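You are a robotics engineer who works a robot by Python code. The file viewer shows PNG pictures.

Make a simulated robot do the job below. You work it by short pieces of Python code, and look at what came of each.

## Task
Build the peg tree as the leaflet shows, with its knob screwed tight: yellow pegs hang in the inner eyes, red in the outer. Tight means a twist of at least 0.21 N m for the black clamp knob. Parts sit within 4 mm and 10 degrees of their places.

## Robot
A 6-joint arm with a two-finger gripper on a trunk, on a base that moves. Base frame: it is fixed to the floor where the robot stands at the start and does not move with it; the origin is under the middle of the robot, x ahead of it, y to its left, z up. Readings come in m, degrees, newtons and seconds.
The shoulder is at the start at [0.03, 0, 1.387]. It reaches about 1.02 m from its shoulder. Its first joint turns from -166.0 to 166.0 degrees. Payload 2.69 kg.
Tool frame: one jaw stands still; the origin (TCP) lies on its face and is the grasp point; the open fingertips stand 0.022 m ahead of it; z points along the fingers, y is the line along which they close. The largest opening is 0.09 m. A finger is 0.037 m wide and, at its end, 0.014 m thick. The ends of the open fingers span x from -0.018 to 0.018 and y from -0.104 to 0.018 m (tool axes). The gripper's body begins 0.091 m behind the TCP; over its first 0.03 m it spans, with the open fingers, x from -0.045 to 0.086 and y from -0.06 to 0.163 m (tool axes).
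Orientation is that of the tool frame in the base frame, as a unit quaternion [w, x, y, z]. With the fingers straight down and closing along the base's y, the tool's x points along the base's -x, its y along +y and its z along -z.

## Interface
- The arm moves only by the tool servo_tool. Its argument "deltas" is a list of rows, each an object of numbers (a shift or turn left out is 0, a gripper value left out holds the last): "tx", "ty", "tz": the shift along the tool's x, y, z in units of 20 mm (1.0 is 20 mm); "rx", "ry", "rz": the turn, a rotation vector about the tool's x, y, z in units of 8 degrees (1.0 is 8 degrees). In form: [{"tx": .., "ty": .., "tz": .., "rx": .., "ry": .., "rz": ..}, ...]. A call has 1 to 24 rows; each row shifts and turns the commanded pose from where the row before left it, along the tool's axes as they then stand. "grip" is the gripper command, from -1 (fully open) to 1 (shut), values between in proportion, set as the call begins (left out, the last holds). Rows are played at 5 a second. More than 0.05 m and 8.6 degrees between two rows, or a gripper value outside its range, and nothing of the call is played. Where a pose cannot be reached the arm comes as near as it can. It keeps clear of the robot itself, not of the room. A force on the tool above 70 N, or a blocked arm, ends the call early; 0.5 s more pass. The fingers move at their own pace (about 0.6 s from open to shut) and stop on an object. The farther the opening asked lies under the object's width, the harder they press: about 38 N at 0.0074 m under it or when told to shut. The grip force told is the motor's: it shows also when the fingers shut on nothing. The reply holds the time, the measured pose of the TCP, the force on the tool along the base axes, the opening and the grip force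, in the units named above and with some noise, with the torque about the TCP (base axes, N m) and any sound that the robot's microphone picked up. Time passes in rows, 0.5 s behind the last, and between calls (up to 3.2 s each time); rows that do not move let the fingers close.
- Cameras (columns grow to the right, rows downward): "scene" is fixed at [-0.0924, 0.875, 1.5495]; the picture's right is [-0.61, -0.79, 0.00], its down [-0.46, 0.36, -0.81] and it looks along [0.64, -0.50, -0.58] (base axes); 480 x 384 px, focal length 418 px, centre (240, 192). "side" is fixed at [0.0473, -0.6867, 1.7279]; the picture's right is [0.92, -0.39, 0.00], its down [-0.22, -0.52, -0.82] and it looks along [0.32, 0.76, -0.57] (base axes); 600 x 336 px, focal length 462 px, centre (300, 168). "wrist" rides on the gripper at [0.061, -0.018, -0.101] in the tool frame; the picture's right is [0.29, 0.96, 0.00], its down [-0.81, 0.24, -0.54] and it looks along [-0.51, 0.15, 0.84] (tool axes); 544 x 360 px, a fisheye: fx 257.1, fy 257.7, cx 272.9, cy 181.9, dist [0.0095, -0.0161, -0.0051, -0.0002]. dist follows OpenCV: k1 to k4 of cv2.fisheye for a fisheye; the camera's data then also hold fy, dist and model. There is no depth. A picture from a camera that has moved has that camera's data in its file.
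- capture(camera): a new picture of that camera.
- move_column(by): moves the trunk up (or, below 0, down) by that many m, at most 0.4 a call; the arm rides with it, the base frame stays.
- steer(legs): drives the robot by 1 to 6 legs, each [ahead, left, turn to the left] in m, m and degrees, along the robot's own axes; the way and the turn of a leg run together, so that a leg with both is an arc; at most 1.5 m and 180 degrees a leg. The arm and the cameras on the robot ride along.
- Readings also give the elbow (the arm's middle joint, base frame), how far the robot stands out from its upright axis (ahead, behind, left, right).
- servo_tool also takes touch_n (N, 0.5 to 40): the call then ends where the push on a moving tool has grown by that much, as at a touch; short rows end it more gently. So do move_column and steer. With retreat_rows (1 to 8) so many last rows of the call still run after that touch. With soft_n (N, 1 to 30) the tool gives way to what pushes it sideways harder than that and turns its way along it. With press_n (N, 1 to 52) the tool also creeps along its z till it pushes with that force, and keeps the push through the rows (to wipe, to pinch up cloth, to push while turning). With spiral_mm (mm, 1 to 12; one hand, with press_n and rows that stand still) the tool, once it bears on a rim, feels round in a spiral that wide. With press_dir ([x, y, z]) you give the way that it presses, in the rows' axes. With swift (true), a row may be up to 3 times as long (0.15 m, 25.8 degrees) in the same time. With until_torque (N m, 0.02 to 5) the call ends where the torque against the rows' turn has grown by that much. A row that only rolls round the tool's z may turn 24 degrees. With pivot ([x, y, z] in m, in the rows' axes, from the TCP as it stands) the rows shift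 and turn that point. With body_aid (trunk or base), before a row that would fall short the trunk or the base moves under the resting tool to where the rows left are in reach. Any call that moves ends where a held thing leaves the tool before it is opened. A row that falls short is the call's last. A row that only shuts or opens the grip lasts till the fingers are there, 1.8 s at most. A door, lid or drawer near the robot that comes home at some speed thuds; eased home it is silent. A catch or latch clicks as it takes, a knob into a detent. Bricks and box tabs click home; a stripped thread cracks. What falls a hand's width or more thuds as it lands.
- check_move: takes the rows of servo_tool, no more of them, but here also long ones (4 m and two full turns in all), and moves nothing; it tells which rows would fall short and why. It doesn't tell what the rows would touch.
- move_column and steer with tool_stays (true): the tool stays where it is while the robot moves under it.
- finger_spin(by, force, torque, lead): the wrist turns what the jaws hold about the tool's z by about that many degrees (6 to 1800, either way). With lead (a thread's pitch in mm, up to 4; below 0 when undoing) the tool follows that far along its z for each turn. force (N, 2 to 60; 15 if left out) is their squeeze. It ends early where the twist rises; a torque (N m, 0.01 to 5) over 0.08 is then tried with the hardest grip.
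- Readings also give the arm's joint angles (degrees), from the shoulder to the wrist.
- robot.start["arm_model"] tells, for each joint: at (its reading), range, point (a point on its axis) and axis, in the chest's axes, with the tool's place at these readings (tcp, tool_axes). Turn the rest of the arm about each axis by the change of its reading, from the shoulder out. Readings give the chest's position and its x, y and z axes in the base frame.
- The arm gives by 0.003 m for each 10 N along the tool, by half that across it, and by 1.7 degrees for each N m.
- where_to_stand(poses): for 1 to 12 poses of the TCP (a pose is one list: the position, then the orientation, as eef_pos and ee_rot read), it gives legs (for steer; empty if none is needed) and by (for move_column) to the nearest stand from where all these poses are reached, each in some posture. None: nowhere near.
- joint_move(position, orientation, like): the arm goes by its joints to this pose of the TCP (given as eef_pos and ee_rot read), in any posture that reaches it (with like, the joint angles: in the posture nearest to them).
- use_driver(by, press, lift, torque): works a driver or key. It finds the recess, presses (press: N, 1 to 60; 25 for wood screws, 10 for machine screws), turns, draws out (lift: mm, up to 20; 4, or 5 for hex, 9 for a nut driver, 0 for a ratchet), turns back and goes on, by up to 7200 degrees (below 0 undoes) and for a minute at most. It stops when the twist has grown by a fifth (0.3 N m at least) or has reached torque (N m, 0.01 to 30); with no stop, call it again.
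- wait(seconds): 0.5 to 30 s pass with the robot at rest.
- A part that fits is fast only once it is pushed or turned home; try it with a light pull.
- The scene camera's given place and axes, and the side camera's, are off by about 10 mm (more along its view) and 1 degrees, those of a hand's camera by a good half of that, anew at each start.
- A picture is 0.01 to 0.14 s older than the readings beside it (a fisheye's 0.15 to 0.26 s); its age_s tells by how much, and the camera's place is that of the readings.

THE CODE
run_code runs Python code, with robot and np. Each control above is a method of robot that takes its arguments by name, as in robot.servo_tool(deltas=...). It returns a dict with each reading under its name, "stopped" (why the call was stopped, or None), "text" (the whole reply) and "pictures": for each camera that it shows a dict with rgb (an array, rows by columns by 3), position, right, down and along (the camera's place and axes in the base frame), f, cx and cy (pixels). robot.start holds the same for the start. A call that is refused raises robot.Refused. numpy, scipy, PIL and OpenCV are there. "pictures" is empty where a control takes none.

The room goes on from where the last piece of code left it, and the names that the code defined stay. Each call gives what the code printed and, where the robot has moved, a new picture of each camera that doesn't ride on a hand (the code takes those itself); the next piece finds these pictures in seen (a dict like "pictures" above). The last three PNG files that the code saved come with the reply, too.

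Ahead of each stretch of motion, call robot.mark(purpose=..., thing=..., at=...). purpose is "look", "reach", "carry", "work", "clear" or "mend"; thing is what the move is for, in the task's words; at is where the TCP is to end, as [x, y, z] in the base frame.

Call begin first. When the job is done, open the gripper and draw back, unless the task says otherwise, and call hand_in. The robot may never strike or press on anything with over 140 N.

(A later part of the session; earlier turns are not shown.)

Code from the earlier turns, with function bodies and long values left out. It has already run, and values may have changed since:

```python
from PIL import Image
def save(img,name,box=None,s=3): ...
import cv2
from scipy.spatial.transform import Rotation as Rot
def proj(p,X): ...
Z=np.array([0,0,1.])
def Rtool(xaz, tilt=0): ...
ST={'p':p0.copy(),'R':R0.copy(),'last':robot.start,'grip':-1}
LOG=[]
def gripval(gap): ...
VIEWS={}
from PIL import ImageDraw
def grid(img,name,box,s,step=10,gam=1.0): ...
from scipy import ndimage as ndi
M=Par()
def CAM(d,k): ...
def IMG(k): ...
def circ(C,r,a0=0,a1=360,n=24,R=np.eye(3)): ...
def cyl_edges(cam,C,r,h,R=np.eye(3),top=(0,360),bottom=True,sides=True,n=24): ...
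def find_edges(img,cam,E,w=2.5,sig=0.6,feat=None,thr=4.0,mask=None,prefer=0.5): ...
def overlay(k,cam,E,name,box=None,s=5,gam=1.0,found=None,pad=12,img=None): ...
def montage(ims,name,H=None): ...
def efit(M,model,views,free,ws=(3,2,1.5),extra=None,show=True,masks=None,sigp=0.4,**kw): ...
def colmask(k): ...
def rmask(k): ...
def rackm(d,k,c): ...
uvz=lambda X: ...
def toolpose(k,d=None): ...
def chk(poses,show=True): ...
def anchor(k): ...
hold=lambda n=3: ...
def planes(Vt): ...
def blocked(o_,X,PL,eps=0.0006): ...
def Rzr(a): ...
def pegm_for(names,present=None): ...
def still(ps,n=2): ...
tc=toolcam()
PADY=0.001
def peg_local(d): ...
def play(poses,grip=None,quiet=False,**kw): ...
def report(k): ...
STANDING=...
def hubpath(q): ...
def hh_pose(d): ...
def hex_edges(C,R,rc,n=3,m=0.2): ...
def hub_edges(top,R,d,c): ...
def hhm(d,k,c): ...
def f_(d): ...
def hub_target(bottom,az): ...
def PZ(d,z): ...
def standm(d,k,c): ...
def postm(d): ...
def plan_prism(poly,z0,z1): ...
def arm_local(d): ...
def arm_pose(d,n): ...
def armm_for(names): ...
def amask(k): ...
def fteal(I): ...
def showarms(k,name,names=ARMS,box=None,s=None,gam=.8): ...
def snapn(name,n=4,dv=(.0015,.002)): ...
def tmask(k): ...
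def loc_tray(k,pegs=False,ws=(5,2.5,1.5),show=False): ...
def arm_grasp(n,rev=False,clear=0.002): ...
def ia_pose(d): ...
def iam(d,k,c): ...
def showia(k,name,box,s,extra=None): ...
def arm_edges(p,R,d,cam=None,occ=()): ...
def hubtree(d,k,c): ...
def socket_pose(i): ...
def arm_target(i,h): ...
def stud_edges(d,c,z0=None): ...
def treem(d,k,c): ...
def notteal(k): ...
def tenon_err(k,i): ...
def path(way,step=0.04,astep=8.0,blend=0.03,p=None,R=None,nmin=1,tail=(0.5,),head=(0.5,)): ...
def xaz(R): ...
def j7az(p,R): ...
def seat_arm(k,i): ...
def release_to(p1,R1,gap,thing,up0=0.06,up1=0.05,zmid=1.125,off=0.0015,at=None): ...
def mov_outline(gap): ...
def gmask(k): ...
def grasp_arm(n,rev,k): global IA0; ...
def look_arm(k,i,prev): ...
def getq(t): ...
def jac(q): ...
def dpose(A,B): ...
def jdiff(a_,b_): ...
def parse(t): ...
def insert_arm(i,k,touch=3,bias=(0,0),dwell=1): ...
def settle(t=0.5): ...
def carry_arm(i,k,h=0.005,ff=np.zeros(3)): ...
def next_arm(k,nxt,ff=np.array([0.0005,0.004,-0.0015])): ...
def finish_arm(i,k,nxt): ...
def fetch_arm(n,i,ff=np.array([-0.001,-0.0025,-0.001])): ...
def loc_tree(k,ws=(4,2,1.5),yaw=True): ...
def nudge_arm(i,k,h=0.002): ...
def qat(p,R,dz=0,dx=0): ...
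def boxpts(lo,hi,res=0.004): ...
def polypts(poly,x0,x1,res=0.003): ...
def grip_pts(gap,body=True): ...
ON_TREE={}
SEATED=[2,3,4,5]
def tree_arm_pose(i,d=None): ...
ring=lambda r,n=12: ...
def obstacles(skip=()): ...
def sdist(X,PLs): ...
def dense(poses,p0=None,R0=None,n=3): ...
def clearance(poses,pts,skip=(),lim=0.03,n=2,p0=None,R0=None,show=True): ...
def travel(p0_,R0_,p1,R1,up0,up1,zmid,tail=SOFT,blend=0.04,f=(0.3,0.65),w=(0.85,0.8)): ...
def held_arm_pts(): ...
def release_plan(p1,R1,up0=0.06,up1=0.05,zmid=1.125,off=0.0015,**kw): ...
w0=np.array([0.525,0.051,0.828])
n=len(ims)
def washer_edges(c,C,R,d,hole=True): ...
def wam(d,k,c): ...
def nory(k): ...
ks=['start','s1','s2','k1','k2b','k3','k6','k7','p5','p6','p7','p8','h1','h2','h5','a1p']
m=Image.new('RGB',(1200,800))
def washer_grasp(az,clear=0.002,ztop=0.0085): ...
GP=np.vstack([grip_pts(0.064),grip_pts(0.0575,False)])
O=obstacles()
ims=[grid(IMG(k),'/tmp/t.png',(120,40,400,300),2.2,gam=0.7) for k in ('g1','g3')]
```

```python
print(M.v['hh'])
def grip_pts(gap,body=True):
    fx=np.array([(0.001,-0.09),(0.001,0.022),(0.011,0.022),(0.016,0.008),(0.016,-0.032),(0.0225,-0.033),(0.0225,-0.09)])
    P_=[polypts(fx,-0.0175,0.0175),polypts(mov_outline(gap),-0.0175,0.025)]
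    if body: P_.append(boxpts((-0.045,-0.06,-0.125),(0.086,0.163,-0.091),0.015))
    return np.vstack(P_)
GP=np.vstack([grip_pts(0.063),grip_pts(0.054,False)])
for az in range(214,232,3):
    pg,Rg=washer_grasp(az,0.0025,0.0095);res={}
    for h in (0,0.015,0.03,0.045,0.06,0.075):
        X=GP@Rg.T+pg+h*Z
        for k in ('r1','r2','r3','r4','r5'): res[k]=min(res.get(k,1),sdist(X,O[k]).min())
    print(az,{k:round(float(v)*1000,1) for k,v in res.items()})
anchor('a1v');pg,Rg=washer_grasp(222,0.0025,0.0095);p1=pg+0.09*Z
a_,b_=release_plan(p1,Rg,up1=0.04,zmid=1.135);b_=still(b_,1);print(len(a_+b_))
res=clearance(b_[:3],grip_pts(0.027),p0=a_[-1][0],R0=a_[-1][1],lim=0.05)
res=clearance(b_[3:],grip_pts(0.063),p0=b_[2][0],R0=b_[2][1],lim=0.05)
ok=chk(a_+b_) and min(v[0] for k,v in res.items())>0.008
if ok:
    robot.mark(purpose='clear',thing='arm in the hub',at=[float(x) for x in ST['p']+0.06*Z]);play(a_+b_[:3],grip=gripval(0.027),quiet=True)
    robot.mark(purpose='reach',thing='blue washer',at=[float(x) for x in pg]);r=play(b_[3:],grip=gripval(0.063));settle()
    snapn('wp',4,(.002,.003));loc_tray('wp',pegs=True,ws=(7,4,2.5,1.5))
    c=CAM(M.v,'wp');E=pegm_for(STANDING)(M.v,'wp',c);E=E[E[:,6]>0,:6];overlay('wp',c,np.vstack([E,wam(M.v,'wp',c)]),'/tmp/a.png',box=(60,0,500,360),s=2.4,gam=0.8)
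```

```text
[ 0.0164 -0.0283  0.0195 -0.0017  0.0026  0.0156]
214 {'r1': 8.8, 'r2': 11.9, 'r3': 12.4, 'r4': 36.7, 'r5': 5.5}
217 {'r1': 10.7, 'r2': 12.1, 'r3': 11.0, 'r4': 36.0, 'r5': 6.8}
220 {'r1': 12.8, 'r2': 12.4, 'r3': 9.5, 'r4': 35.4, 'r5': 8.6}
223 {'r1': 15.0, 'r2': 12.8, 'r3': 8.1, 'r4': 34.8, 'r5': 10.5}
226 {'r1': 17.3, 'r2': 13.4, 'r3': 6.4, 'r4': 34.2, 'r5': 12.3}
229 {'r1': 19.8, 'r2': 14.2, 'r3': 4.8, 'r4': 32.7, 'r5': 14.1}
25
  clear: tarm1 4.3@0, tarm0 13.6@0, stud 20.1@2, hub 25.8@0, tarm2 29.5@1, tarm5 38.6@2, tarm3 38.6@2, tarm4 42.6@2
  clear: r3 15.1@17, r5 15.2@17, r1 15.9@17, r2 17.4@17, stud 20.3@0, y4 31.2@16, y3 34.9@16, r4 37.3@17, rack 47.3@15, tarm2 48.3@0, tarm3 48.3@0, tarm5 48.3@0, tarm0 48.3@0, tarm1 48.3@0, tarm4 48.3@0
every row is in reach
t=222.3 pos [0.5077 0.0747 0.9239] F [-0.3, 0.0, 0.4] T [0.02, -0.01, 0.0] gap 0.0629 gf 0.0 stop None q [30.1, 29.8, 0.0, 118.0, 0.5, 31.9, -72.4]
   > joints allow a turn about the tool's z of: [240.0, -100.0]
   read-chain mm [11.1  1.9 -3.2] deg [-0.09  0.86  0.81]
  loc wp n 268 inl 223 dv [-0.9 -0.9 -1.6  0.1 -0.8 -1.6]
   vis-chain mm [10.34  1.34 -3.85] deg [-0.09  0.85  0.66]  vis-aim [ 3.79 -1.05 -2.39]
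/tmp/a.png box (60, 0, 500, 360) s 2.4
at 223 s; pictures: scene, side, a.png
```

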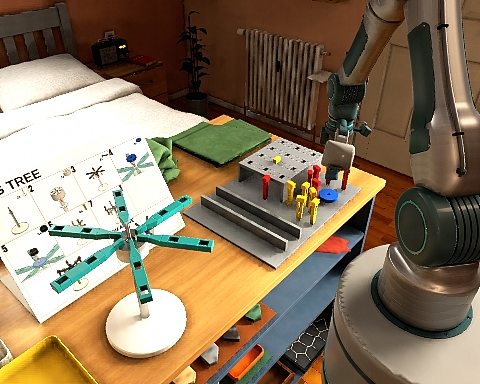

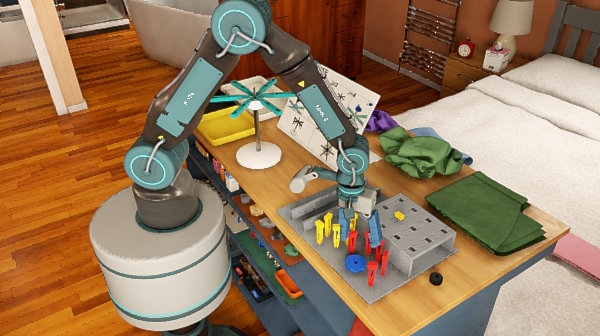

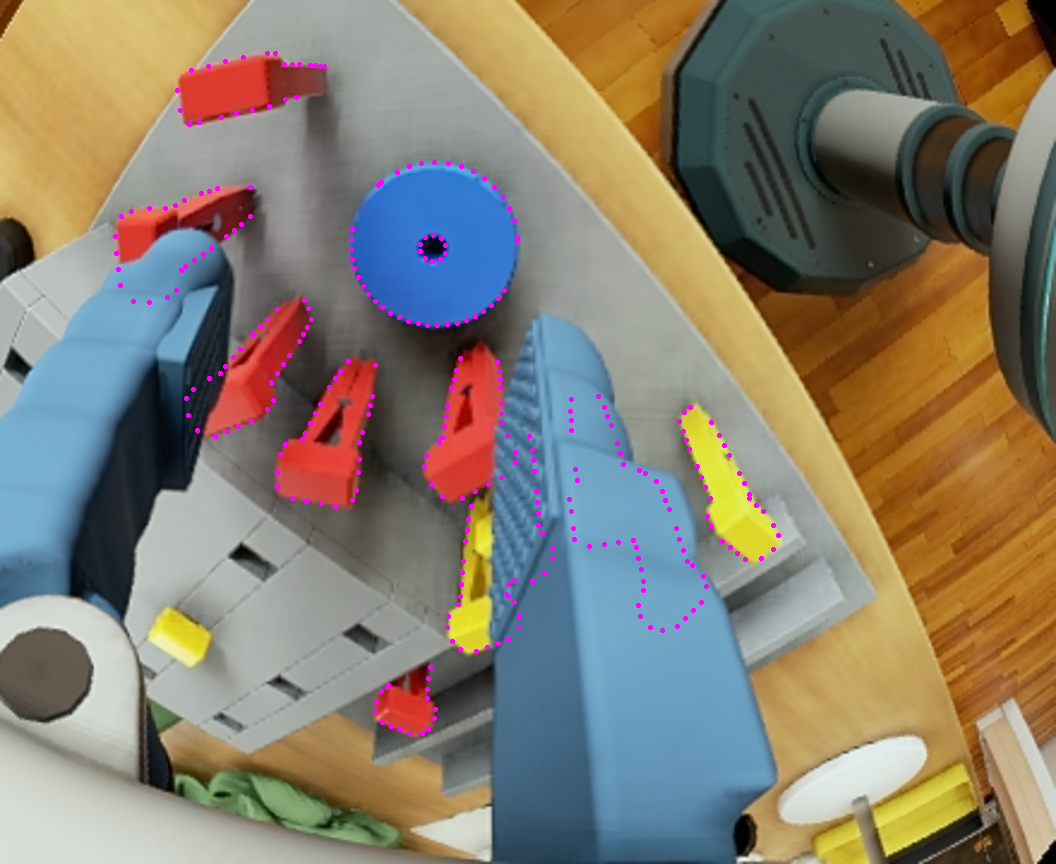

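```python
anchor('wp');pg,Rg=washer_grasp(222,0.0025,0.0095);p_=ST['p'].copy()
ps=path([(np.r_[pg[:2],p_[2]-0.012],Rg),(pg+0.012*Z,Rg)],step=0.016,blend=0.004)
clearance(ps,grip_pts(0.063),lim=0.02)
ps2=path([(pg,Rg)],step=0.004,p=ps[-1][0],R=Rg)
r=play(ps+ps2,touch_n=5);settle()
def loc_tray2(k,extra=None,ws=(5,2.5,1.5)):
    for w in ws:
        c=CAM(M.v,k);Es=[];E=rackm(M.v,k,c);q,nn,ok=find_edges(IMG(k),c,E,w,mask=rmask(k));Es.append((E[ok,:3],q[ok],nn[ok]))
        mods=([pegm_for(STANDING)] if STANDING else [])+([extra] if extra else [])
        for mod in mods:
            E=mod(M.v,k,c);q,nn,ok=find_edges(IMG(k),c,E,w,mask=gmask(k),thr=5)
            if E.shape[1]>6: ok&=E[:,6]>0
            Es.append((E[ok,:3],q[ok],nn[ok]))
        X,q,nn=[np.vstack(x) for x in zip(*Es)]
        fun=lambda d:np.sum((proj(CAM(d,k),X)-q)*nn,1)/0.5
        M.fit(fun,['dv_'+k],loss='cauchy',show=False)
    r_=fun(M.v)*0.5;print('  loc',k,'n',len(r_),'inl',int((np.abs(r_)<0.6).sum()),'dv',np.round(M.v['dv_'+k]*1000,1));report(k)
snapn('wg0');loc_tray2('wg0',wam);pt,Rt=toolpose('wg0');print('washer in tool',Rt.T@(M.v['wa']-pt)*1000)
c=CAM(M.v,'wg0');E=pegm_for(STANDING)(M.v,'wg0',c);E=E[E[:,6]>0,:6];overlay('wg0',c,np.vstack([E,wam(M.v,'wg0',c)]),'/tmp/a.png',box=(60,0,500,360),s=2.4,gam=0.8)
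```

```text
clear: r5 8.3@0, r3 8.9@1, r2 11.2@0, r1 14.3@1
t=227.2 pos [0.5034 0.0737 0.8367] F [-0.9, -0.3, -0.7] T [0.02, 0.0, 0.0] gap 0.0629 gf 0.1 stop None q [30.0, 40.1, 0.0, 118.2, -0.5, 21.7, -71.4]
   > joints allow a turn about the tool's z of: [240.0, -100.0]
   read-chain mm [ 9.3 -0.3 -2.8] deg [-0.13  0.96  0.75]
  loc wg0 n 194 inl 164 dv [-0.6  0.4 -0.4  0.5 -3.2 -3. ]
   vis-chain mm [ 9.1  -0.09 -1.83] deg [-0.2   0.85  0.6 ]  vis-aim [ 0.08 -1.26  1.98]
washer in tool [ -0.824  -29.152   11.5228]
/tmp/a.png box (60, 0, 500, 360) s 2.4
at 228 s; pictures: scene, side, a.png
```

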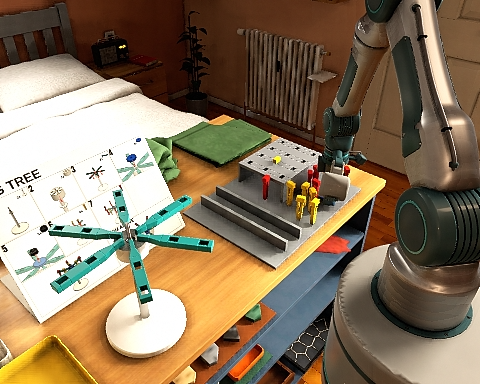

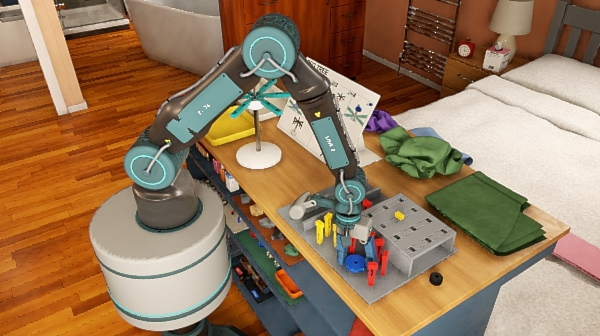

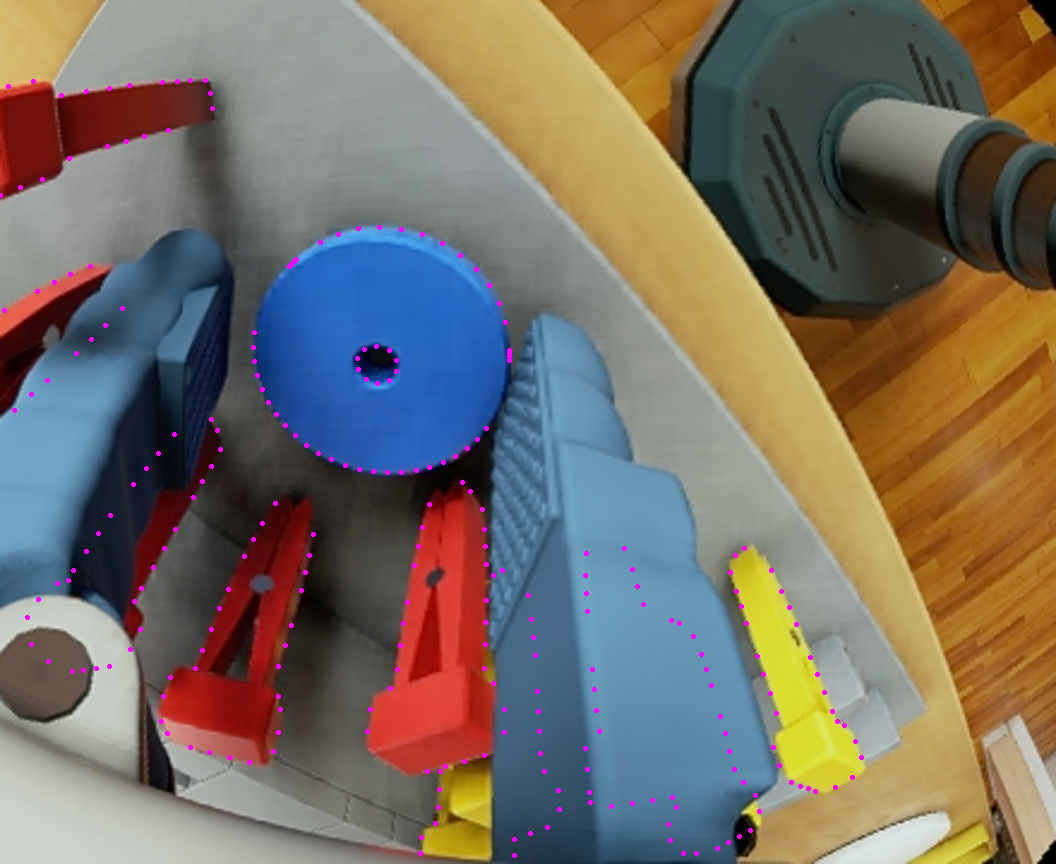

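```python
anchor('wg0');r=play([(ST['p']-0.001*Z,ST['R'].copy()),(ST['p']-0.002*Z,ST['R'].copy())],touch_n=5,quiet=True)
r=play(hold(3),grip=gripval(0.0505))
snapn('wg');loc_tray2('wg');pt,Rt=toolpose('wg');pin=Rt.T@(M.v['wa']-pt);print('washer (old place) in tool',pin*1000)
M.add('iw',[pin[0],PADY-0.0287,pin[2],0,0],[.002,.001,.0007,.03,.03]);M.add('wd',M.v['wd'],[.0003,.0003,.0006])
def iw_pose(d): return d['iw'][:3],Rot.from_rotvec([d['iw'][3],d['iw'][4],0]).as_matrix()@np.diag([1.,-1,-1])
def iwm(d,k,c):
    pt,Rt=toolpose(k);p,R=iw_pose(d);C=pt+Rt@p;Rw=Rt@R
    return np.vstack([washer_edges(c,C,Rw,d),circ(C,d['wd'][0],n=24,R=Rw)]) if False else washer_edges(c,C,Rw,d)
F=efit(M,iwm,['wg'],['iw'],ws=(4,2,1.5),masks=gmask,thr=5)
c=CAM(M.v,'wg');overlay('wg',c,iwm(M.v,'wg',c),'/tmp/a.png',box=(140,80,310,220),s=6,gam=0.8)
```

```text
t=229.4 pos [0.5046 0.0729 0.8359] F [2.3, -0.9, 0.5] T [-0.04, 0.02, -0.01] gap 0.0551 gf 21.8 stop None q [30.1, 40.4, 0.0, 118.2, -0.6, 21.2, -71.4]
   > mean force: [1.37, -0.84, 0.79]
   > joints allow a turn about the tool's z of: [240.0, -100.0]
   read-chain mm [10.4 -1.1 -1.6] deg [-0.32  1.13  0.85]
  loc wg n 139 inl 121 dv [-0.2 -0.5 -0.4  0.9 -2.5 -2.5]
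   vis-chain mm [ 9.55 -0.73 -1.92] deg [-0.27  0.72  0.67]  vis-aim [ 0.48 -0.63 -0.09]
washer (old place) in tool [ -0.8408 -28.3453   9.5034]
rms 0.8397791510550628
   iw [-0.0004 -0.0275  0.0094 -0.0123 -0.0269] +- [0.0001 0.0001 0.0003 0.0088 0.0086]
  used {'wg': (45, 54)}
/tmp/a.png box (140, 80, 310, 220) s 6
at 229 s; pictures: scene, side, a.png
```

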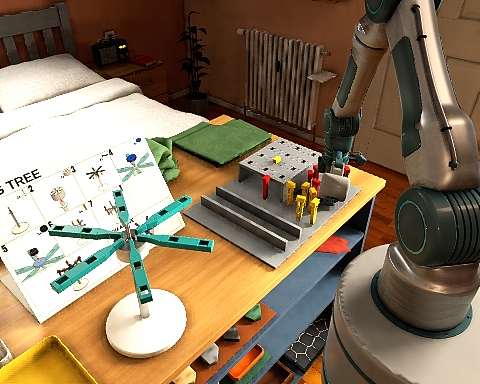

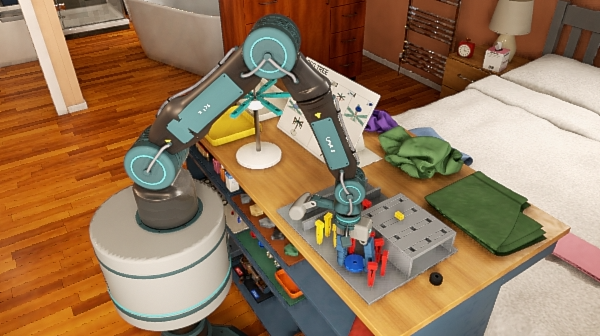

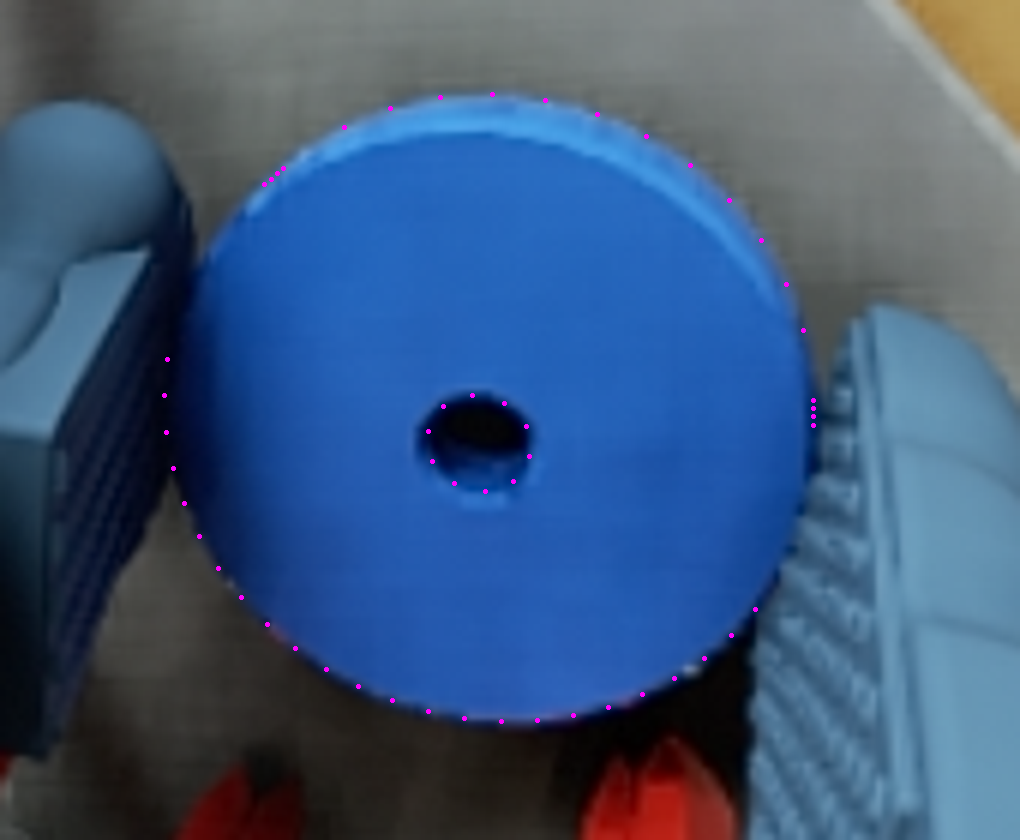

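```python
WP=np.vstack([np.c_[np.array(ring(0.029,40)),np.full(40,z)] for z in (0,-0.004,-0.008)]+[np.c_[np.array(ring(r_,24)),np.full(24,-0.008)] for r_ in (0.01,0.02)])
def held_washer_pts(): p,R=iw_pose(M.v);return WP@R.T+p
def washer_target(h,az=222):
    """washer's underside h over the stud's top"""
    R=Rtool(az);return PZ(M.v,M.v['stud'][1]+h+0.008)-R@M.v['iw'][:3],R
print(M.v['stud'],M.v['hubz'])
anchor('wg');p1,R1=washer_target(0.006);p1=p1-np.array([-0.003,0.001,0.001])
p0_,R0_=ST['p'].copy(),ST['R'].copy()
up=path([(p0_+0.085*Z,R0_)],step=0.03,head=(0.25,0.6),tail=(1,))
ps=up+still(travel(up[-1][0],R0_,p1,R1,0.04,0.03,1.145,f=(0.4,0.72))[0:],1)
print(len(ps));res=clearance(ps,np.vstack([grip_pts(0.055),held_washer_pts()]),lim=0.04)
if chk(ps) and min(v[0] for v in res.values())>0.005:
    robot.mark(purpose='carry',thing='blue washer over the stud',at=[float(x) for x in washer_target(-0.019)[0]])
    r=play(ps);settle();snapn('wt',6,(.002,.0015));save(IMG('wt'),'/tmp/a.png',None,2)
```

```text
[0.0037 1.08  ] 1.041
26
  clear: stud 3.7@24, r3 9.1@0, r5 9.3@2, r1 15.3@1, r2 18.2@1, r4 22.6@2, tarm3 24.8@24, tarm4 24.8@24, tarm2 27.3@24, tarm5 27.3@24, tarm1 27.3@24, tarm0 27.3@24, y4 32.3@0, y3 33.5@0, hub 36.8@24
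every row is in reach
at 229 s; pictures: scene, side
```

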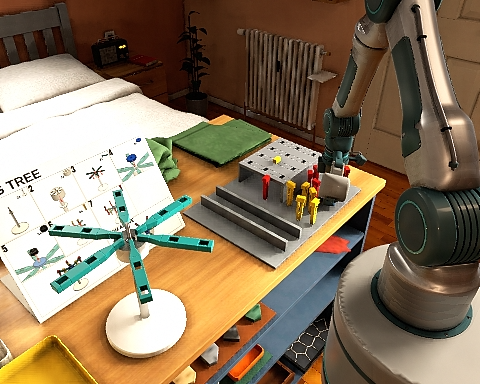

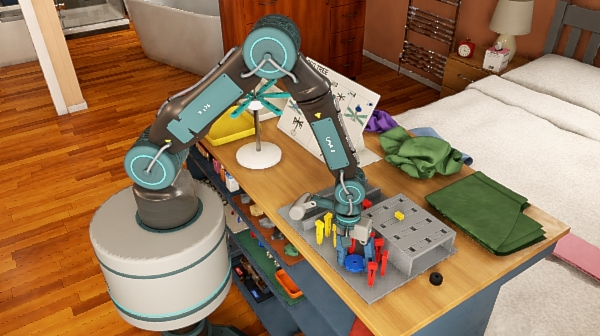

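```python
p1,R1=washer_target(0.008);p1=p1-np.array([-0.003,0.001,0.0])
ps=up+still(travel(up[-1][0],R0_,p1,R1,0.04,0.03,1.145,f=(0.4,0.72))[0:],1)
res=clearance(ps,np.vstack([grip_pts(0.055),held_washer_pts()]),lim=0.02)
if chk(ps) and min(v[0] for v in res.values())>0.005:
    robot.mark(purpose='carry',thing='blue washer over the stud',at=[float(x) for x in washer_target(-0.019)[0]])
    r=play(ps);settle();snapn('wt',6,(.002,.0015));save(IMG('wt'),'/tmp/a.png',None,2)
```

```text
clear: stud 6.7@24, r3 9.1@0, r5 9.3@2, r1 15.3@1, r2 18.2@1
every row is in reach
t=236.5 pos [0.4496 0.7002 1.106 ] F [0.4, -0.4, -0.1] T [0.02, 0.01, 0.02] gap 0.0551 gf 22.4 stop None q [-47.8, 20.5, 0.0, 98.4, 0.1, 61.2, 5.9]
   > joints allow a turn about the tool's z of: [160.0, -170.0]
   read-chain mm [ 3.6 -1.2 -3.6] deg [-0.35  0.93  0.76]
at 237 s; pictures: scene, side, a.png
```

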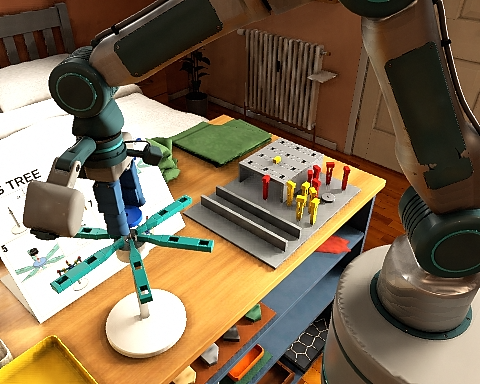

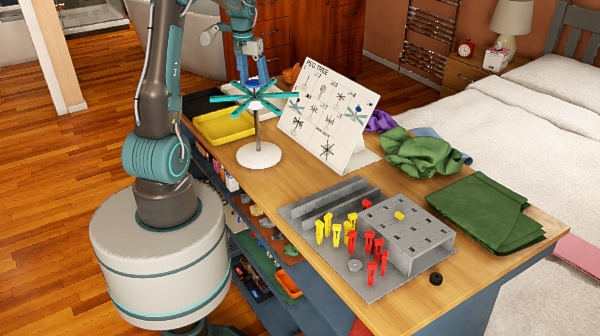

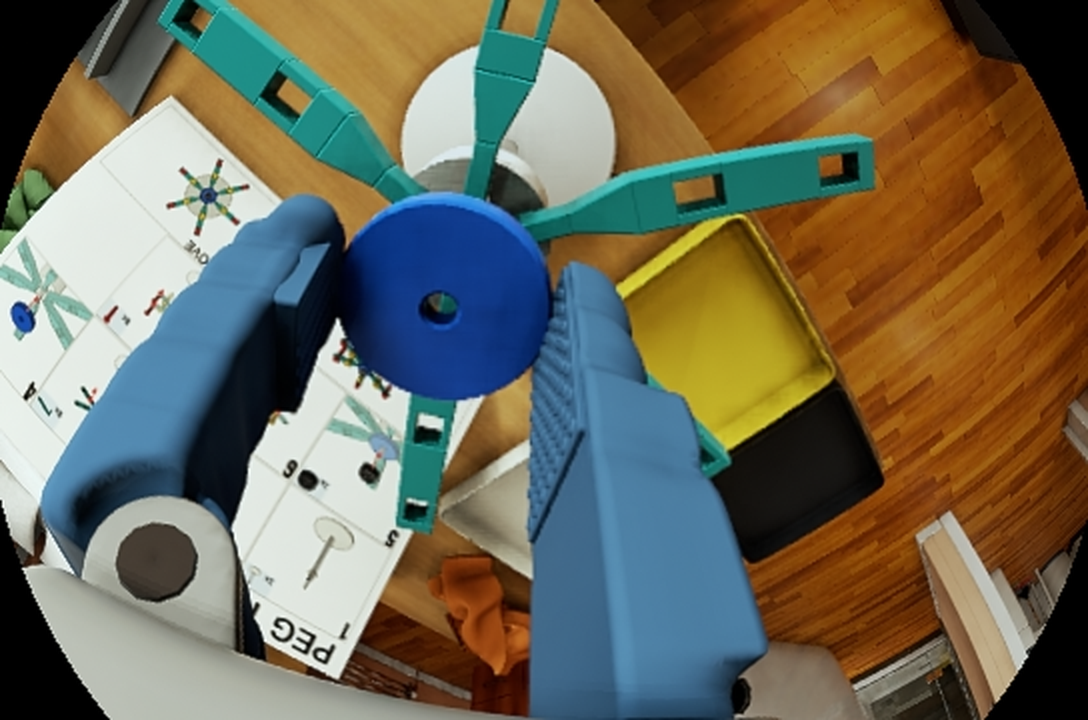

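```python
TA_SD=[.0003,.0003,.0003,.03,.015,.01]
for i in range(6): M.add('ta%d'%i,[0,0,0,0,0.015,0],TA_SD)
def tree_arm_pose(i,d=None):
    d=M.v if d is None else d
    t=d['ta%d'%i];Rs=Rzr(d['pyaw']+i*np.pi/3);s=PZ(d,d['hubz'])+Rs@[d['sock'][0]+t[0],t[1],t[2]]
    R=Rs@Rzr(t[3])@Rot.from_rotvec([t[5],t[4],0]).as_matrix();piv=np.array([0.010,0,0])
    return s+Rs@Rzr(t[3])@piv-R@piv+0.012*R[:,2],R
def tree_occ(d,pegs=None):
    top=PZ(d,d['hubz']);occ=[planes(plan_prism(ring(0.0296,24),-0.030,0)+top)]+[planes(plan_prism(ring(r_,24),z0,z1)+top) for r_,z0,z1 in TOPS]
    for (i,j),n in (ON_TREE if pegs is None else pegs).items():
        p,R=tree_arm_pose(i,d);p=p+R@[d['eye'][j],0,0.013];occ+=[planes((v*[1.05,1.1,1])@R.T+p) for v in peg_local(d)]
    return occ
TOPS=[(0.004,0,0.039)]
def tree_arms_edges(d,k,c,idxs=range(6)):
    if d is not M.v: return np.vstack([arm_edges(*tree_arm_pose(i,d),d) for i in idxs])
    occ=tree_occ(d,VIEWS.get(k,{}).get('on_tree'));return np.vstack([arm_edges(*tree_arm_pose(i,d),d,c,occ) for i in idxs])
def tree_rings(d,k,c):
    top=PZ(d,d['hubz']);E=np.vstack([circ(top,d['hd'][0],n=48),circ(np.r_[d['post']+d['footc'],d['foot'][1]],d['foot'][0],n=72)])
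    if d is M.v:
        o_=c['position'];occ=[planes(v@tree_arm_pose(i)[1].T*1.0+tree_arm_pose(i)[0]) for i in range(6) for v in [w*[1,1.3,1] for w in arm_local(d)[:2]]]+tree_occ(d,VIEWS.get(k,{}).get('on_tree'))[1:]
        f=~blocked(o_,E[:,:3],occ);f[48:]&=~blocked(o_,E[48:,:3],[planes(plan_prism(ring(0.033),-0.036,0.001)+top),planes(plan_prism(ring(0.012),-0.22,0)+top)])
        E=np.c_[E,f]
    return E
def fullm(d,k,c): return np.vstack([tree_arms_edges(d,k,c),tree_rings(d,k,c)])
def heldmask(k,pts,it=3):
    m=np.zeros((360,544),np.uint8);cv2.fillConvexPoly(m,cv2.convexHull(np.round(proj(tc,pts)).astype(np.int32)),1);return ndi.binary_dilation(m>0,iterations=it)
def tmask(k):
    m=gmask(k).copy()
    for pts in VIEWS[k].get('held',[]): m&=~heldmask(k,pts)
    return m
def showtree(k,name,box=(60,0,484,300),s=2.5,extra=None):
    c=CAM(M.v,k);E=fullm(M.v,k,c);E=E[E[:,6]>0,:6];uv=proj(c,E[:,:3]);ok=(uv[:,0]>0)&(uv[:,0]<543)&(uv[:,1]>0)&(uv[:,1]<359);E=E[ok];uv=uv[ok]
    E=E[tmask(k)[uv[:,1].astype(int),uv[:,0].astype(int)]]
    return overlay(k,c,E if extra is None else np.vstack([E,extra[:,:6]]),name,box=box,s=s,gam=0.8)
VIEWS['wt']['held']=[held_washer_pts()];VIEWS['wt']['on_tree']={}
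M.add('pyaw',np.radians(102.3),0.02)
import time;t0=time.time()
F=efit(M,fullm,['wt'],['dv_wt','pyaw'],ws=(7,4),masks=tmask,thr=5,show=False)
F=efit(M,fullm,['wt'],['dv_wt','pyaw']+['ta%d'%i for i in range(6)],ws=(5,3,1.5),masks=tmask,thr=5);print(time.time()-t0);report('wt')
F=efit(M,iwm,['wg','wt'],['iw'],ws=(2,1.5),masks=gmask,thr=5)
def washer_err(k):
    pt,Rt=toolpose(k);p,R=iw_pose(M.v);e=pt+Rt@(p-0.008*R[:,2])-PZ(M.v,M.v['stud'][1]);print('  washer underside - stud top mm',np.round(e*1000,2));return e
washer_err('wt');c=CAM(M.v,'wt');showtree('wt','/tmp/a.png',extra=np.vstack([iwm(M.v,'wt',c),circ(PZ(M.v,M.v['stud'][1]),0.0037,n=12)]))
```

```text
rms 0.6905972117644656
   dv_wt [-0.0015 -0.0002 -0.0002 -0.0005 -0.0018 -0.0001] +- [0.0002 0.0002 0.0003 0.0008 0.0007 0.0015]
   pyaw 1.79962 +- 0.00714
   ta0 [-0.     -0.     -0.      0.0039  0.0196 -0.0005] +- [0.0003 0.0003 0.0003 0.0089 0.0062 0.01  ]
   ta1 [ 0.0001 -0.0001  0.0001  0.0051  0.0194  0.0026] +- [0.0002 0.0002 0.0003 0.0074 0.0036 0.0071]
   ta2 [0.     0.0002 0.     0.0052 0.0101 0.0049] +- [0.0002 0.0002 0.0003 0.0087 0.0131 0.0077]
   ta3 [ 0.0002  0.0001  0.0002 -0.0009  0.0184  0.0087] +- [0.0002 0.0002 0.0003 0.0076 0.0042 0.0071]
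   ta4 [ 0.    -0.     0.     0.     0.015  0.   ] +- [0.0003 0.0003 0.0003 0.03   0.015  0.01  ]
   ta5 [-0.0001 -0.0001 -0.0002 -0.0017  0.0209 -0.0069] +- [0.0002 0.0002 0.0003 0.0081 0.0035 0.0081]
  used {'wt': (250, 1032)}
8.767358303070068
   vis-chain mm [ 2.22  0.46 -3.14] deg [-0.52  0.78  0.79]  vis-aim [-3.34  0.5   1.1 ]
rms 0.9221980181796712
   iw [-0.0004 -0.0274  0.0093 -0.0175 -0.0214] +- [0.0001 0.0001 0.0002 0.0067 0.0067]
  used {'wg': (44, 54), 'wt': (44, 54)}
  washer underside - stud top mm [-0.34 -0.3   9.27]
/tmp/a.png box (60, 0, 484, 300) s 2.5
at 237 s; pictures: a.png
```

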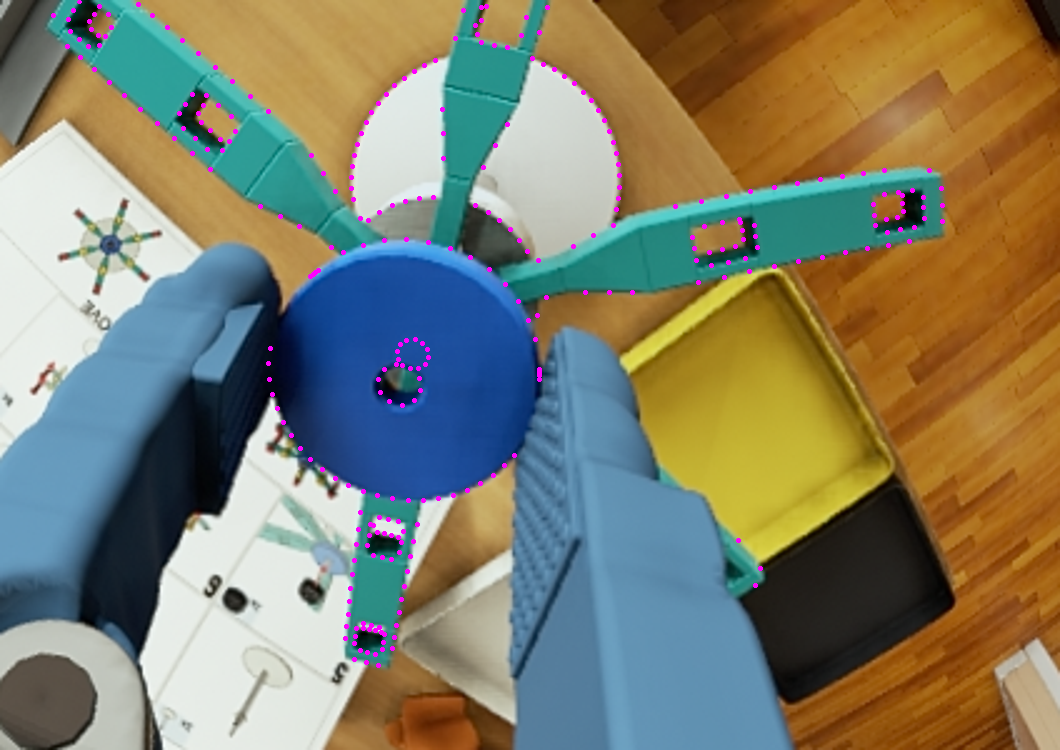

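```python
e=washer_err('wt');anchor('wt');pt,Rt=ST['p'].copy(),ST['R'].copy();base=pt-e
hs=[0.007,0.004,0.002,0.0007,-0.0005,-0.0017,-0.003,-0.005,-0.008,-0.011,-0.014,-0.0165,-0.018,-0.019]
r=play([(base+h*Z,Rt) for h in hs],touch_n=4);settle()
v=snapn('wu',6,(.002,.0015));v['held']=[held_washer_pts()];v['on_tree']={}
F=efit(M,fullm,['wu'],['dv_wu'],ws=(5,3,1.5),masks=tmask,thr=5);report('wu');washer_err('wu')
c=CAM(M.v,'wu');showtree('wu','/tmp/a.png',extra=np.vstack([iwm(M.v,'wu',c),circ(PZ(M.v,M.v['stud'][1]),0.0037,n=12)]))
```

```text
washer underside - stud top mm [-0.34 -0.3   9.27]
t=238.9 pos [0.4518 0.7017 1.0963] F [-1.2, 0.0, 2.3] T [-0.04, -0.02, -0.07] gap 0.0551 gf 22.3 stop stopped in row 7: the force on the tool changed by as much as was asked; the commanded pose now lies on the row's line, as far along as the tool got q [-47.8, 21.3, 0.0, 98.6, 0.1, 60.2, 6.0]
   > joints allow a turn about the tool's z of: [160.0, -170.0]
   > stopped in row 7: the force on the tool changed by as much as was asked; the commanded pose now lies on the row's line, as far along as the tool got
   read-chain mm [ 3.5 -1.  -3.6] deg [-0.46  0.89  0.76]
rms 0.6885648110566092
   dv_wu [-0.0023  0.0005  0.0004 -0.0009 -0.0013 -0.0003] +- [0.0001 0.0001 0.0001 0.0006 0.0005 0.0003]
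  used {'wu': (246, 1032)}
   vis-chain mm [ 1.34  0.09 -2.2 ] deg [-0.66  0.55  0.8 ]  vis-aim [-0.74 -0.31  0.99]
  washer underside - stud top mm [1.07 0.61 0.59]
/tmp/a.png box (60, 0, 484, 300) s 2.5
at 239 s; pictures: scene, side, a.png
```

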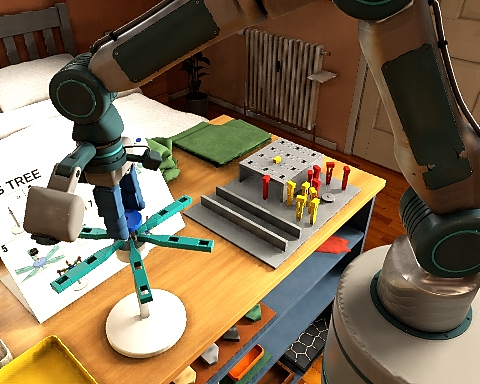

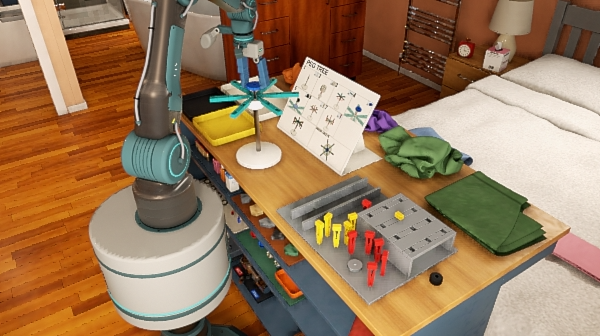

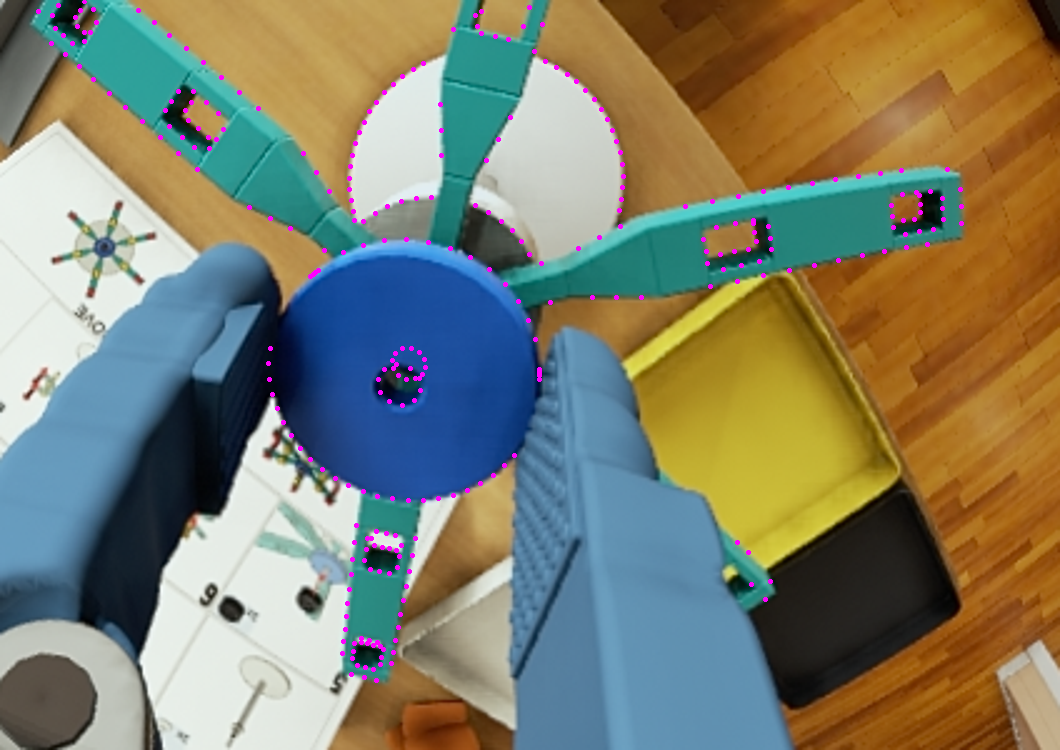

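```python
PL_=[parse(t) for t in LOG];PL_=[p for p in PL_ if 'joint angles' in p]
def qof(k):
    j=int(np.argmin([np.linalg.norm(np.array(p['eef_pos'])-VIEWS[k]['tool'][0]) for p in PL_]));return np.array(PL_[j]['joint angles'],float)
pairs=[('a5v','a5w'),('a5w','a5x'),('a4p2','a4g'),('a4t','a4tu'),('a3p','a3g'),('a3t','a3t2'),('a2p','a2g'),('a2t','a2v'),('a2v','a2w'),('a1p','a1g'),('a1t','a1t2'),('a1t2','a1u'),('wp','wg0'),('wg0','wg'),('wt','wu')]
for a,b in pairs:
    qa,qb=qof(a),qof(b);J=jac((qa+qb)/2);A=toolpose(a);cmd=dpose(A,VIEWS[b]['cmd']);act=dpose(A,toolpose(b));rd=dpose(VIEWS[a]['tool'],VIEWS[b]['tool'])
    az=np.radians(-qa[0]);rad=np.array([np.cos(az),np.sin(az),0]);tn=np.cross(Z,rad);B=np.array([tn,rad,Z])
    print('%-5s %-5s'%(a,b),'cmd',np.round(B@cmd[:3],1),'read',np.round(B@rd[:3],1),'vis',np.round(B@act[:3],1),'| q cmd',np.round(np.linalg.solve(J,cmd),2),'read-cmd',np.round(np.linalg.solve(J,rd-cmd),2))
```

```text
a5v   a5w   cmd [-1.4 -0.8  0.6] read [-1.9 -1.6 -0.5] vis [-2.  -1.   0.2] | q cmd [ 0.16 -0.13  0.13  0.01  0.01 -0.1 ] read-cmd [ 0.05  0.07  0.1  -0.05 -0.07 -0.17]
a5w   a5x   cmd [  1.5  -0.1 -27.9] read [  1.5   0.  -27.9] vis [  0.8  -0.6 -28.4] | q cmd [-0.18  2.95  0.6  -0.19 -3.54  0.46] read-cmd [ 0.    0.01 -0.01  0.01 -0.   -0.07]
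a4p2  a4g   cmd [ -4.5  -0.7 -33.5] read [ -4.4  -0.2 -34.2] vis [ -4.1   0.7 -33.9] | q cmd [ 0.32  4.18 -1.71 -0.94 -2.34  0.86] read-cmd [ 0.02  0.19 -0.34  0.18  0.41  0.07]
a4t   a4tu  cmd [ -1.4   0.8 -33.8] read [ -1.3   0.9 -34.1] vis [ -1.   -0.7 -33.8] | q cmd [ 0.14  3.04  0.72  0.16 -3.91 -0.24] read-cmd [-0.02  0.03  0.   -0.03 -0.04  0.06]
a3p   a3g   cmd [  0.4  -0.4 -35.4] read [ -0.5   1.7 -37.5] vis [ -0.7   0.8 -35.9] | q cmd [-0.11  4.66 -1.57 -0.38 -3.4   0.94] read-cmd [ 0.1   0.38 -0.47  0.02  0.06 -0.11]
a3t   a3t2  cmd [-6.9 -2.2 -4.2] read [-5.1 -2.1 -4.1] vis [-6.5 -2.6 -3.2] | q cmd [ 0.65  0.17  0.44  0.01 -0.4   3.22] read-cmd [-0.22  0.04 -0.09 -0.19  0.1   0.31]
a2p   a2g   cmd [  3.2  -1.3 -38.3] read [  3.1  -1.9 -37.8] vis [  3.2  -1.7 -38.8] | q cmd [-0.34  5.46 -1.72  1.49 -3.95 -0.9 ] read-cmd [ 0.02 -0.09  0.07  0.03  0.09 -0.04]
a2t   a2v   cmd [-1.2 -3.2 -6.1] read [-1.2 -3.2 -6.1] vis [-2.  -2.9 -5.4] | q cmd [ 0.13  0.17  0.85  0.01 -1.02 -0.15] read-cmd [ 0. -0.  0. -0. -0. -0.]
a2v   a2w   cmd [0.1 1.  1. ] read [-1.9  1.4  0.2] vis [-0.7  1.5  0.8] | q cmd [-0.01  0.02 -0.24 -0.    0.21  0.02] read-cmd [ 0.21  0.12 -0.07 -0.01 -0.05 -0.21]
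a1p   a1g   cmd [  1.1   1.3 -37.2] read [  1.4   1.7 -38.9] vis [  0.1   1.9 -37.4] | q cmd [-0.31  5.57  0.03 -0.37 -6.14  0.8 ] read-cmd [-0.    0.16  0.26  0.26 -0.89 -0.  ]
a1t   a1t2  cmd [-2.6  1.4 -4.4] read [-3.1  3.  -4. ] vis [-3.2  2.1 -2.8] | q cmd [ 0.3   0.46  0.09 -0.02 -0.55 -0.28] read-cmd [ 0.06  0.17 -0.33 -0.    0.16 -0.06]
a1t2  a1u   cmd [-0.8 -0.1 -6.3] read [-0.8 -0.1 -6.3] vis [-0.2 -0.2 -5.5] | q cmd [ 0.22  0.4   0.49  0.28 -0.88 -0.36] read-cmd [-0. -0.  0. -0. -0. -0.]
wp    wg0   cmd [ -1.   -3.8 -87.6] read [ -2.2  -3.  -86.3] vis [ -2.   -3.1 -85.6] | q cmd [ -0.05  10.48   0.44  -0.75 -10.79   0.76] read-cmd [ 0.1  -0.07 -0.19 -0.19  0.33  0.13]
wg0   wg    cmd [ 0.  0. -2.] read [-0.1  1.4 -0.9] vis [-0.3  0.7 -2.1] | q cmd [ 0.    0.26 -0.04 -0.01 -0.22  0.01] read-cmd [-0.12 -0.03 -0.28 -0.67  0.37  0.63]
wt    wu    cmd [-0.8  2.4 -9.7] read [-0.8  2.4 -9.7] vis [-0.4  1.7 -8.7] | q cmd [ 0.17  0.94  0.18  0.24 -0.96 -0.14] read-cmd [ 0.  0. -0. -0.  0. -0.]
at 239 s; pictures: none, as the robot has not moved
```

```python
e=washer_err('wu');anchor('wu');pt,Rt=ST['p'].copy(),ST['R'].copy();d_=-0.85*np.r_[e[:2],0]
r=play([(pt+d_*f,Rt) for f in (0.4,0.8,1,1,1,1,1,1,1,1,1,1)],press_n=4);settle()
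v=snapn('wv',6,(.002,.0015));v['held']=[held_washer_pts()];v['on_tree']={}
F=efit(M,fullm,['wv'],['dv_wv'],ws=(5,3,1.5),masks=tmask,thr=5);report('wv');washer_err('wv')
c=CAM(M.v,'wv');showtree('wv','/tmp/a.png',extra=np.vstack([iwm(M.v,'wv',c),circ(PZ(M.v,M.v['stud'][1]),0.0037,n=12)]))
```

```text
washer underside - stud top mm [1.07 0.61 0.59]
t=242.1 pos [0.4506 0.702  1.0961] F [-3.2, -0.9, 3.6] T [-0.07, -0.04, -0.06] gap 0.0551 gf 21.9 stop None q [-47.9, 21.4, 0.0, 98.7, -0.1, 60.2, 6.2]
   > mean force: [-1.83, -1.35, 3.52]
   > joints allow a turn about the tool's z of: [160.0, -170.0]
   read-chain mm [ 3.5 -1.1 -3.6] deg [-0.46  0.89  0.76]
rms 0.8005370146661971
   dv_wv [-0.0002  0.0007  0.0005 -0.0014 -0.0023 -0.0015] +- [0.0001 0.0001 0.0001 0.0006 0.0005 0.0003]
  used {'wv': (247, 1032)}
   vis-chain mm [ 1.78 -0.41 -2.89] deg [-0.69  0.68  0.77]  vis-aim [ 0.45 -0.49 -0.7 ]
  washer underside - stud top mm [ 0.32  0.39 -0.27]
/tmp/a.png box (60, 0, 484, 300) s 2.5
at 243 s; pictures: scene, side, a.png
```

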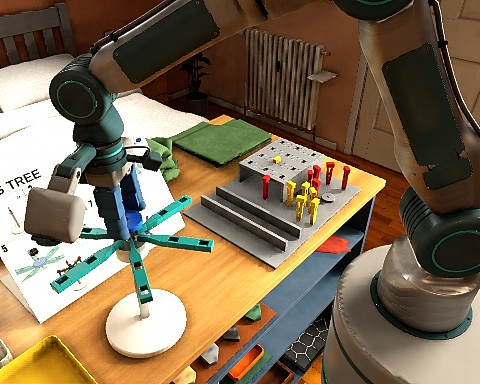

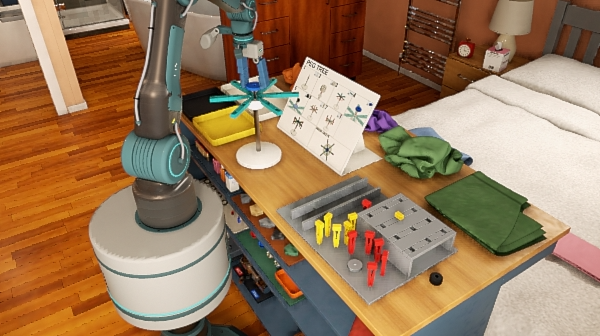

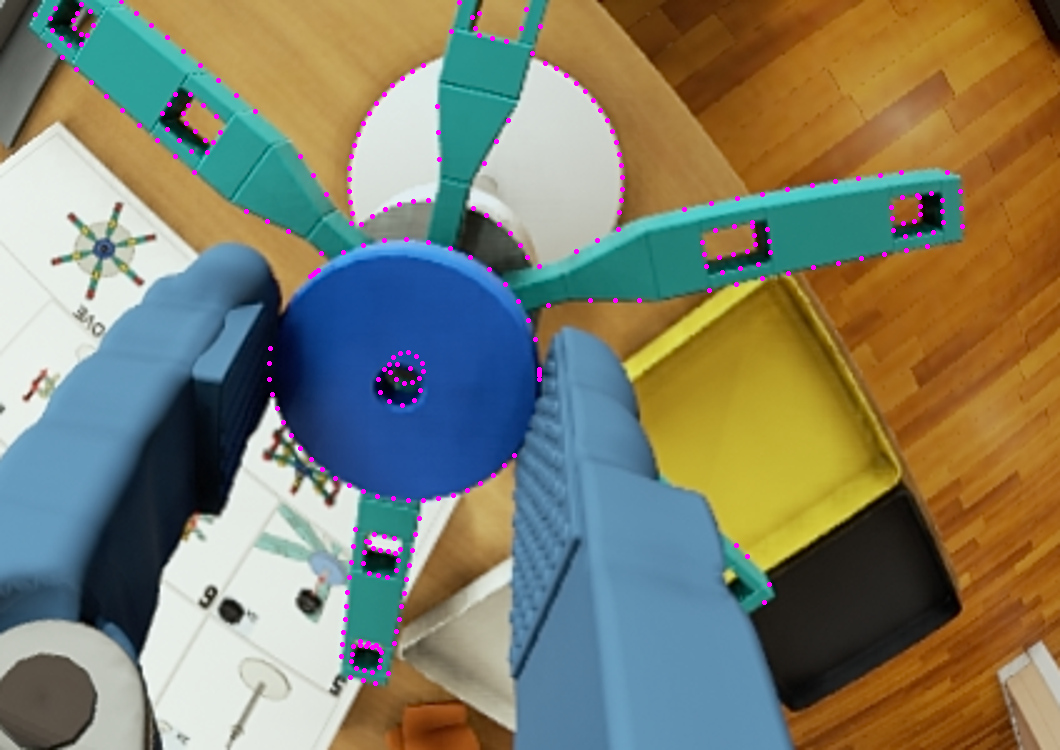

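```python
pt,Rt=ST['p'].copy(),ST['R'].copy();d_=0.0008*np.array([-0.8,-0.6,0])
r=play([(pt+d_*f,Rt) for f in (0.5,1,1,1,1,1,1,1,1,1,1)],press_n=4);settle()
v=snapn('ww',6,(.002,.0015));v['held']=[held_washer_pts()];v['on_tree']={}
F=efit(M,fullm,['ww'],['dv_ww'],ws=(5,3,1.5),masks=tmask,thr=5);report('ww');washer_err('ww')
c=CAM(M.v,'ww');showtree('ww','/tmp/a.png',extra=np.vstack([iwm(M.v,'ww',c),circ(PZ(M.v,M.v['stud'][1]),0.0037,n=12)]))
```

```text
t=245.0 pos [0.4503 0.7009 1.0889] F [-3.4, -2.1, 1.2] T [0.0, 0.02, -0.07] gap 0.0551 gf 21.9 stop None q [-47.8, 21.7, 0.0, 99.5, 0.1, 59.1, 6.1]
   > mean force: [-2.34, -1.11, 0.72]
   > joints allow a turn about the tool's z of: [160.0, -170.0]
   read-chain mm [ 3.4 -1.2 -3.7] deg [-0.46  0.89  0.76]
rms 0.765421441735557
   dv_ww [-0.0027  0.0001 -0.0005 -0.0027 -0.0005  0.0002] +- [0.0001 0.0001 0.0001 0.0006 0.0005 0.0003]
  used {'ww': (244, 1032)}
   vis-chain mm [ 1.69  0.23 -3.39] deg [-0.66  0.61  0.75]  vis-aim [ 0.41  0.24 -1.22]
  washer underside - stud top mm [-0.05  0.14 -7.95]
/tmp/a.png box (60, 0, 484, 300) s 2.5
at 246 s; pictures: scene, side, a.png
```

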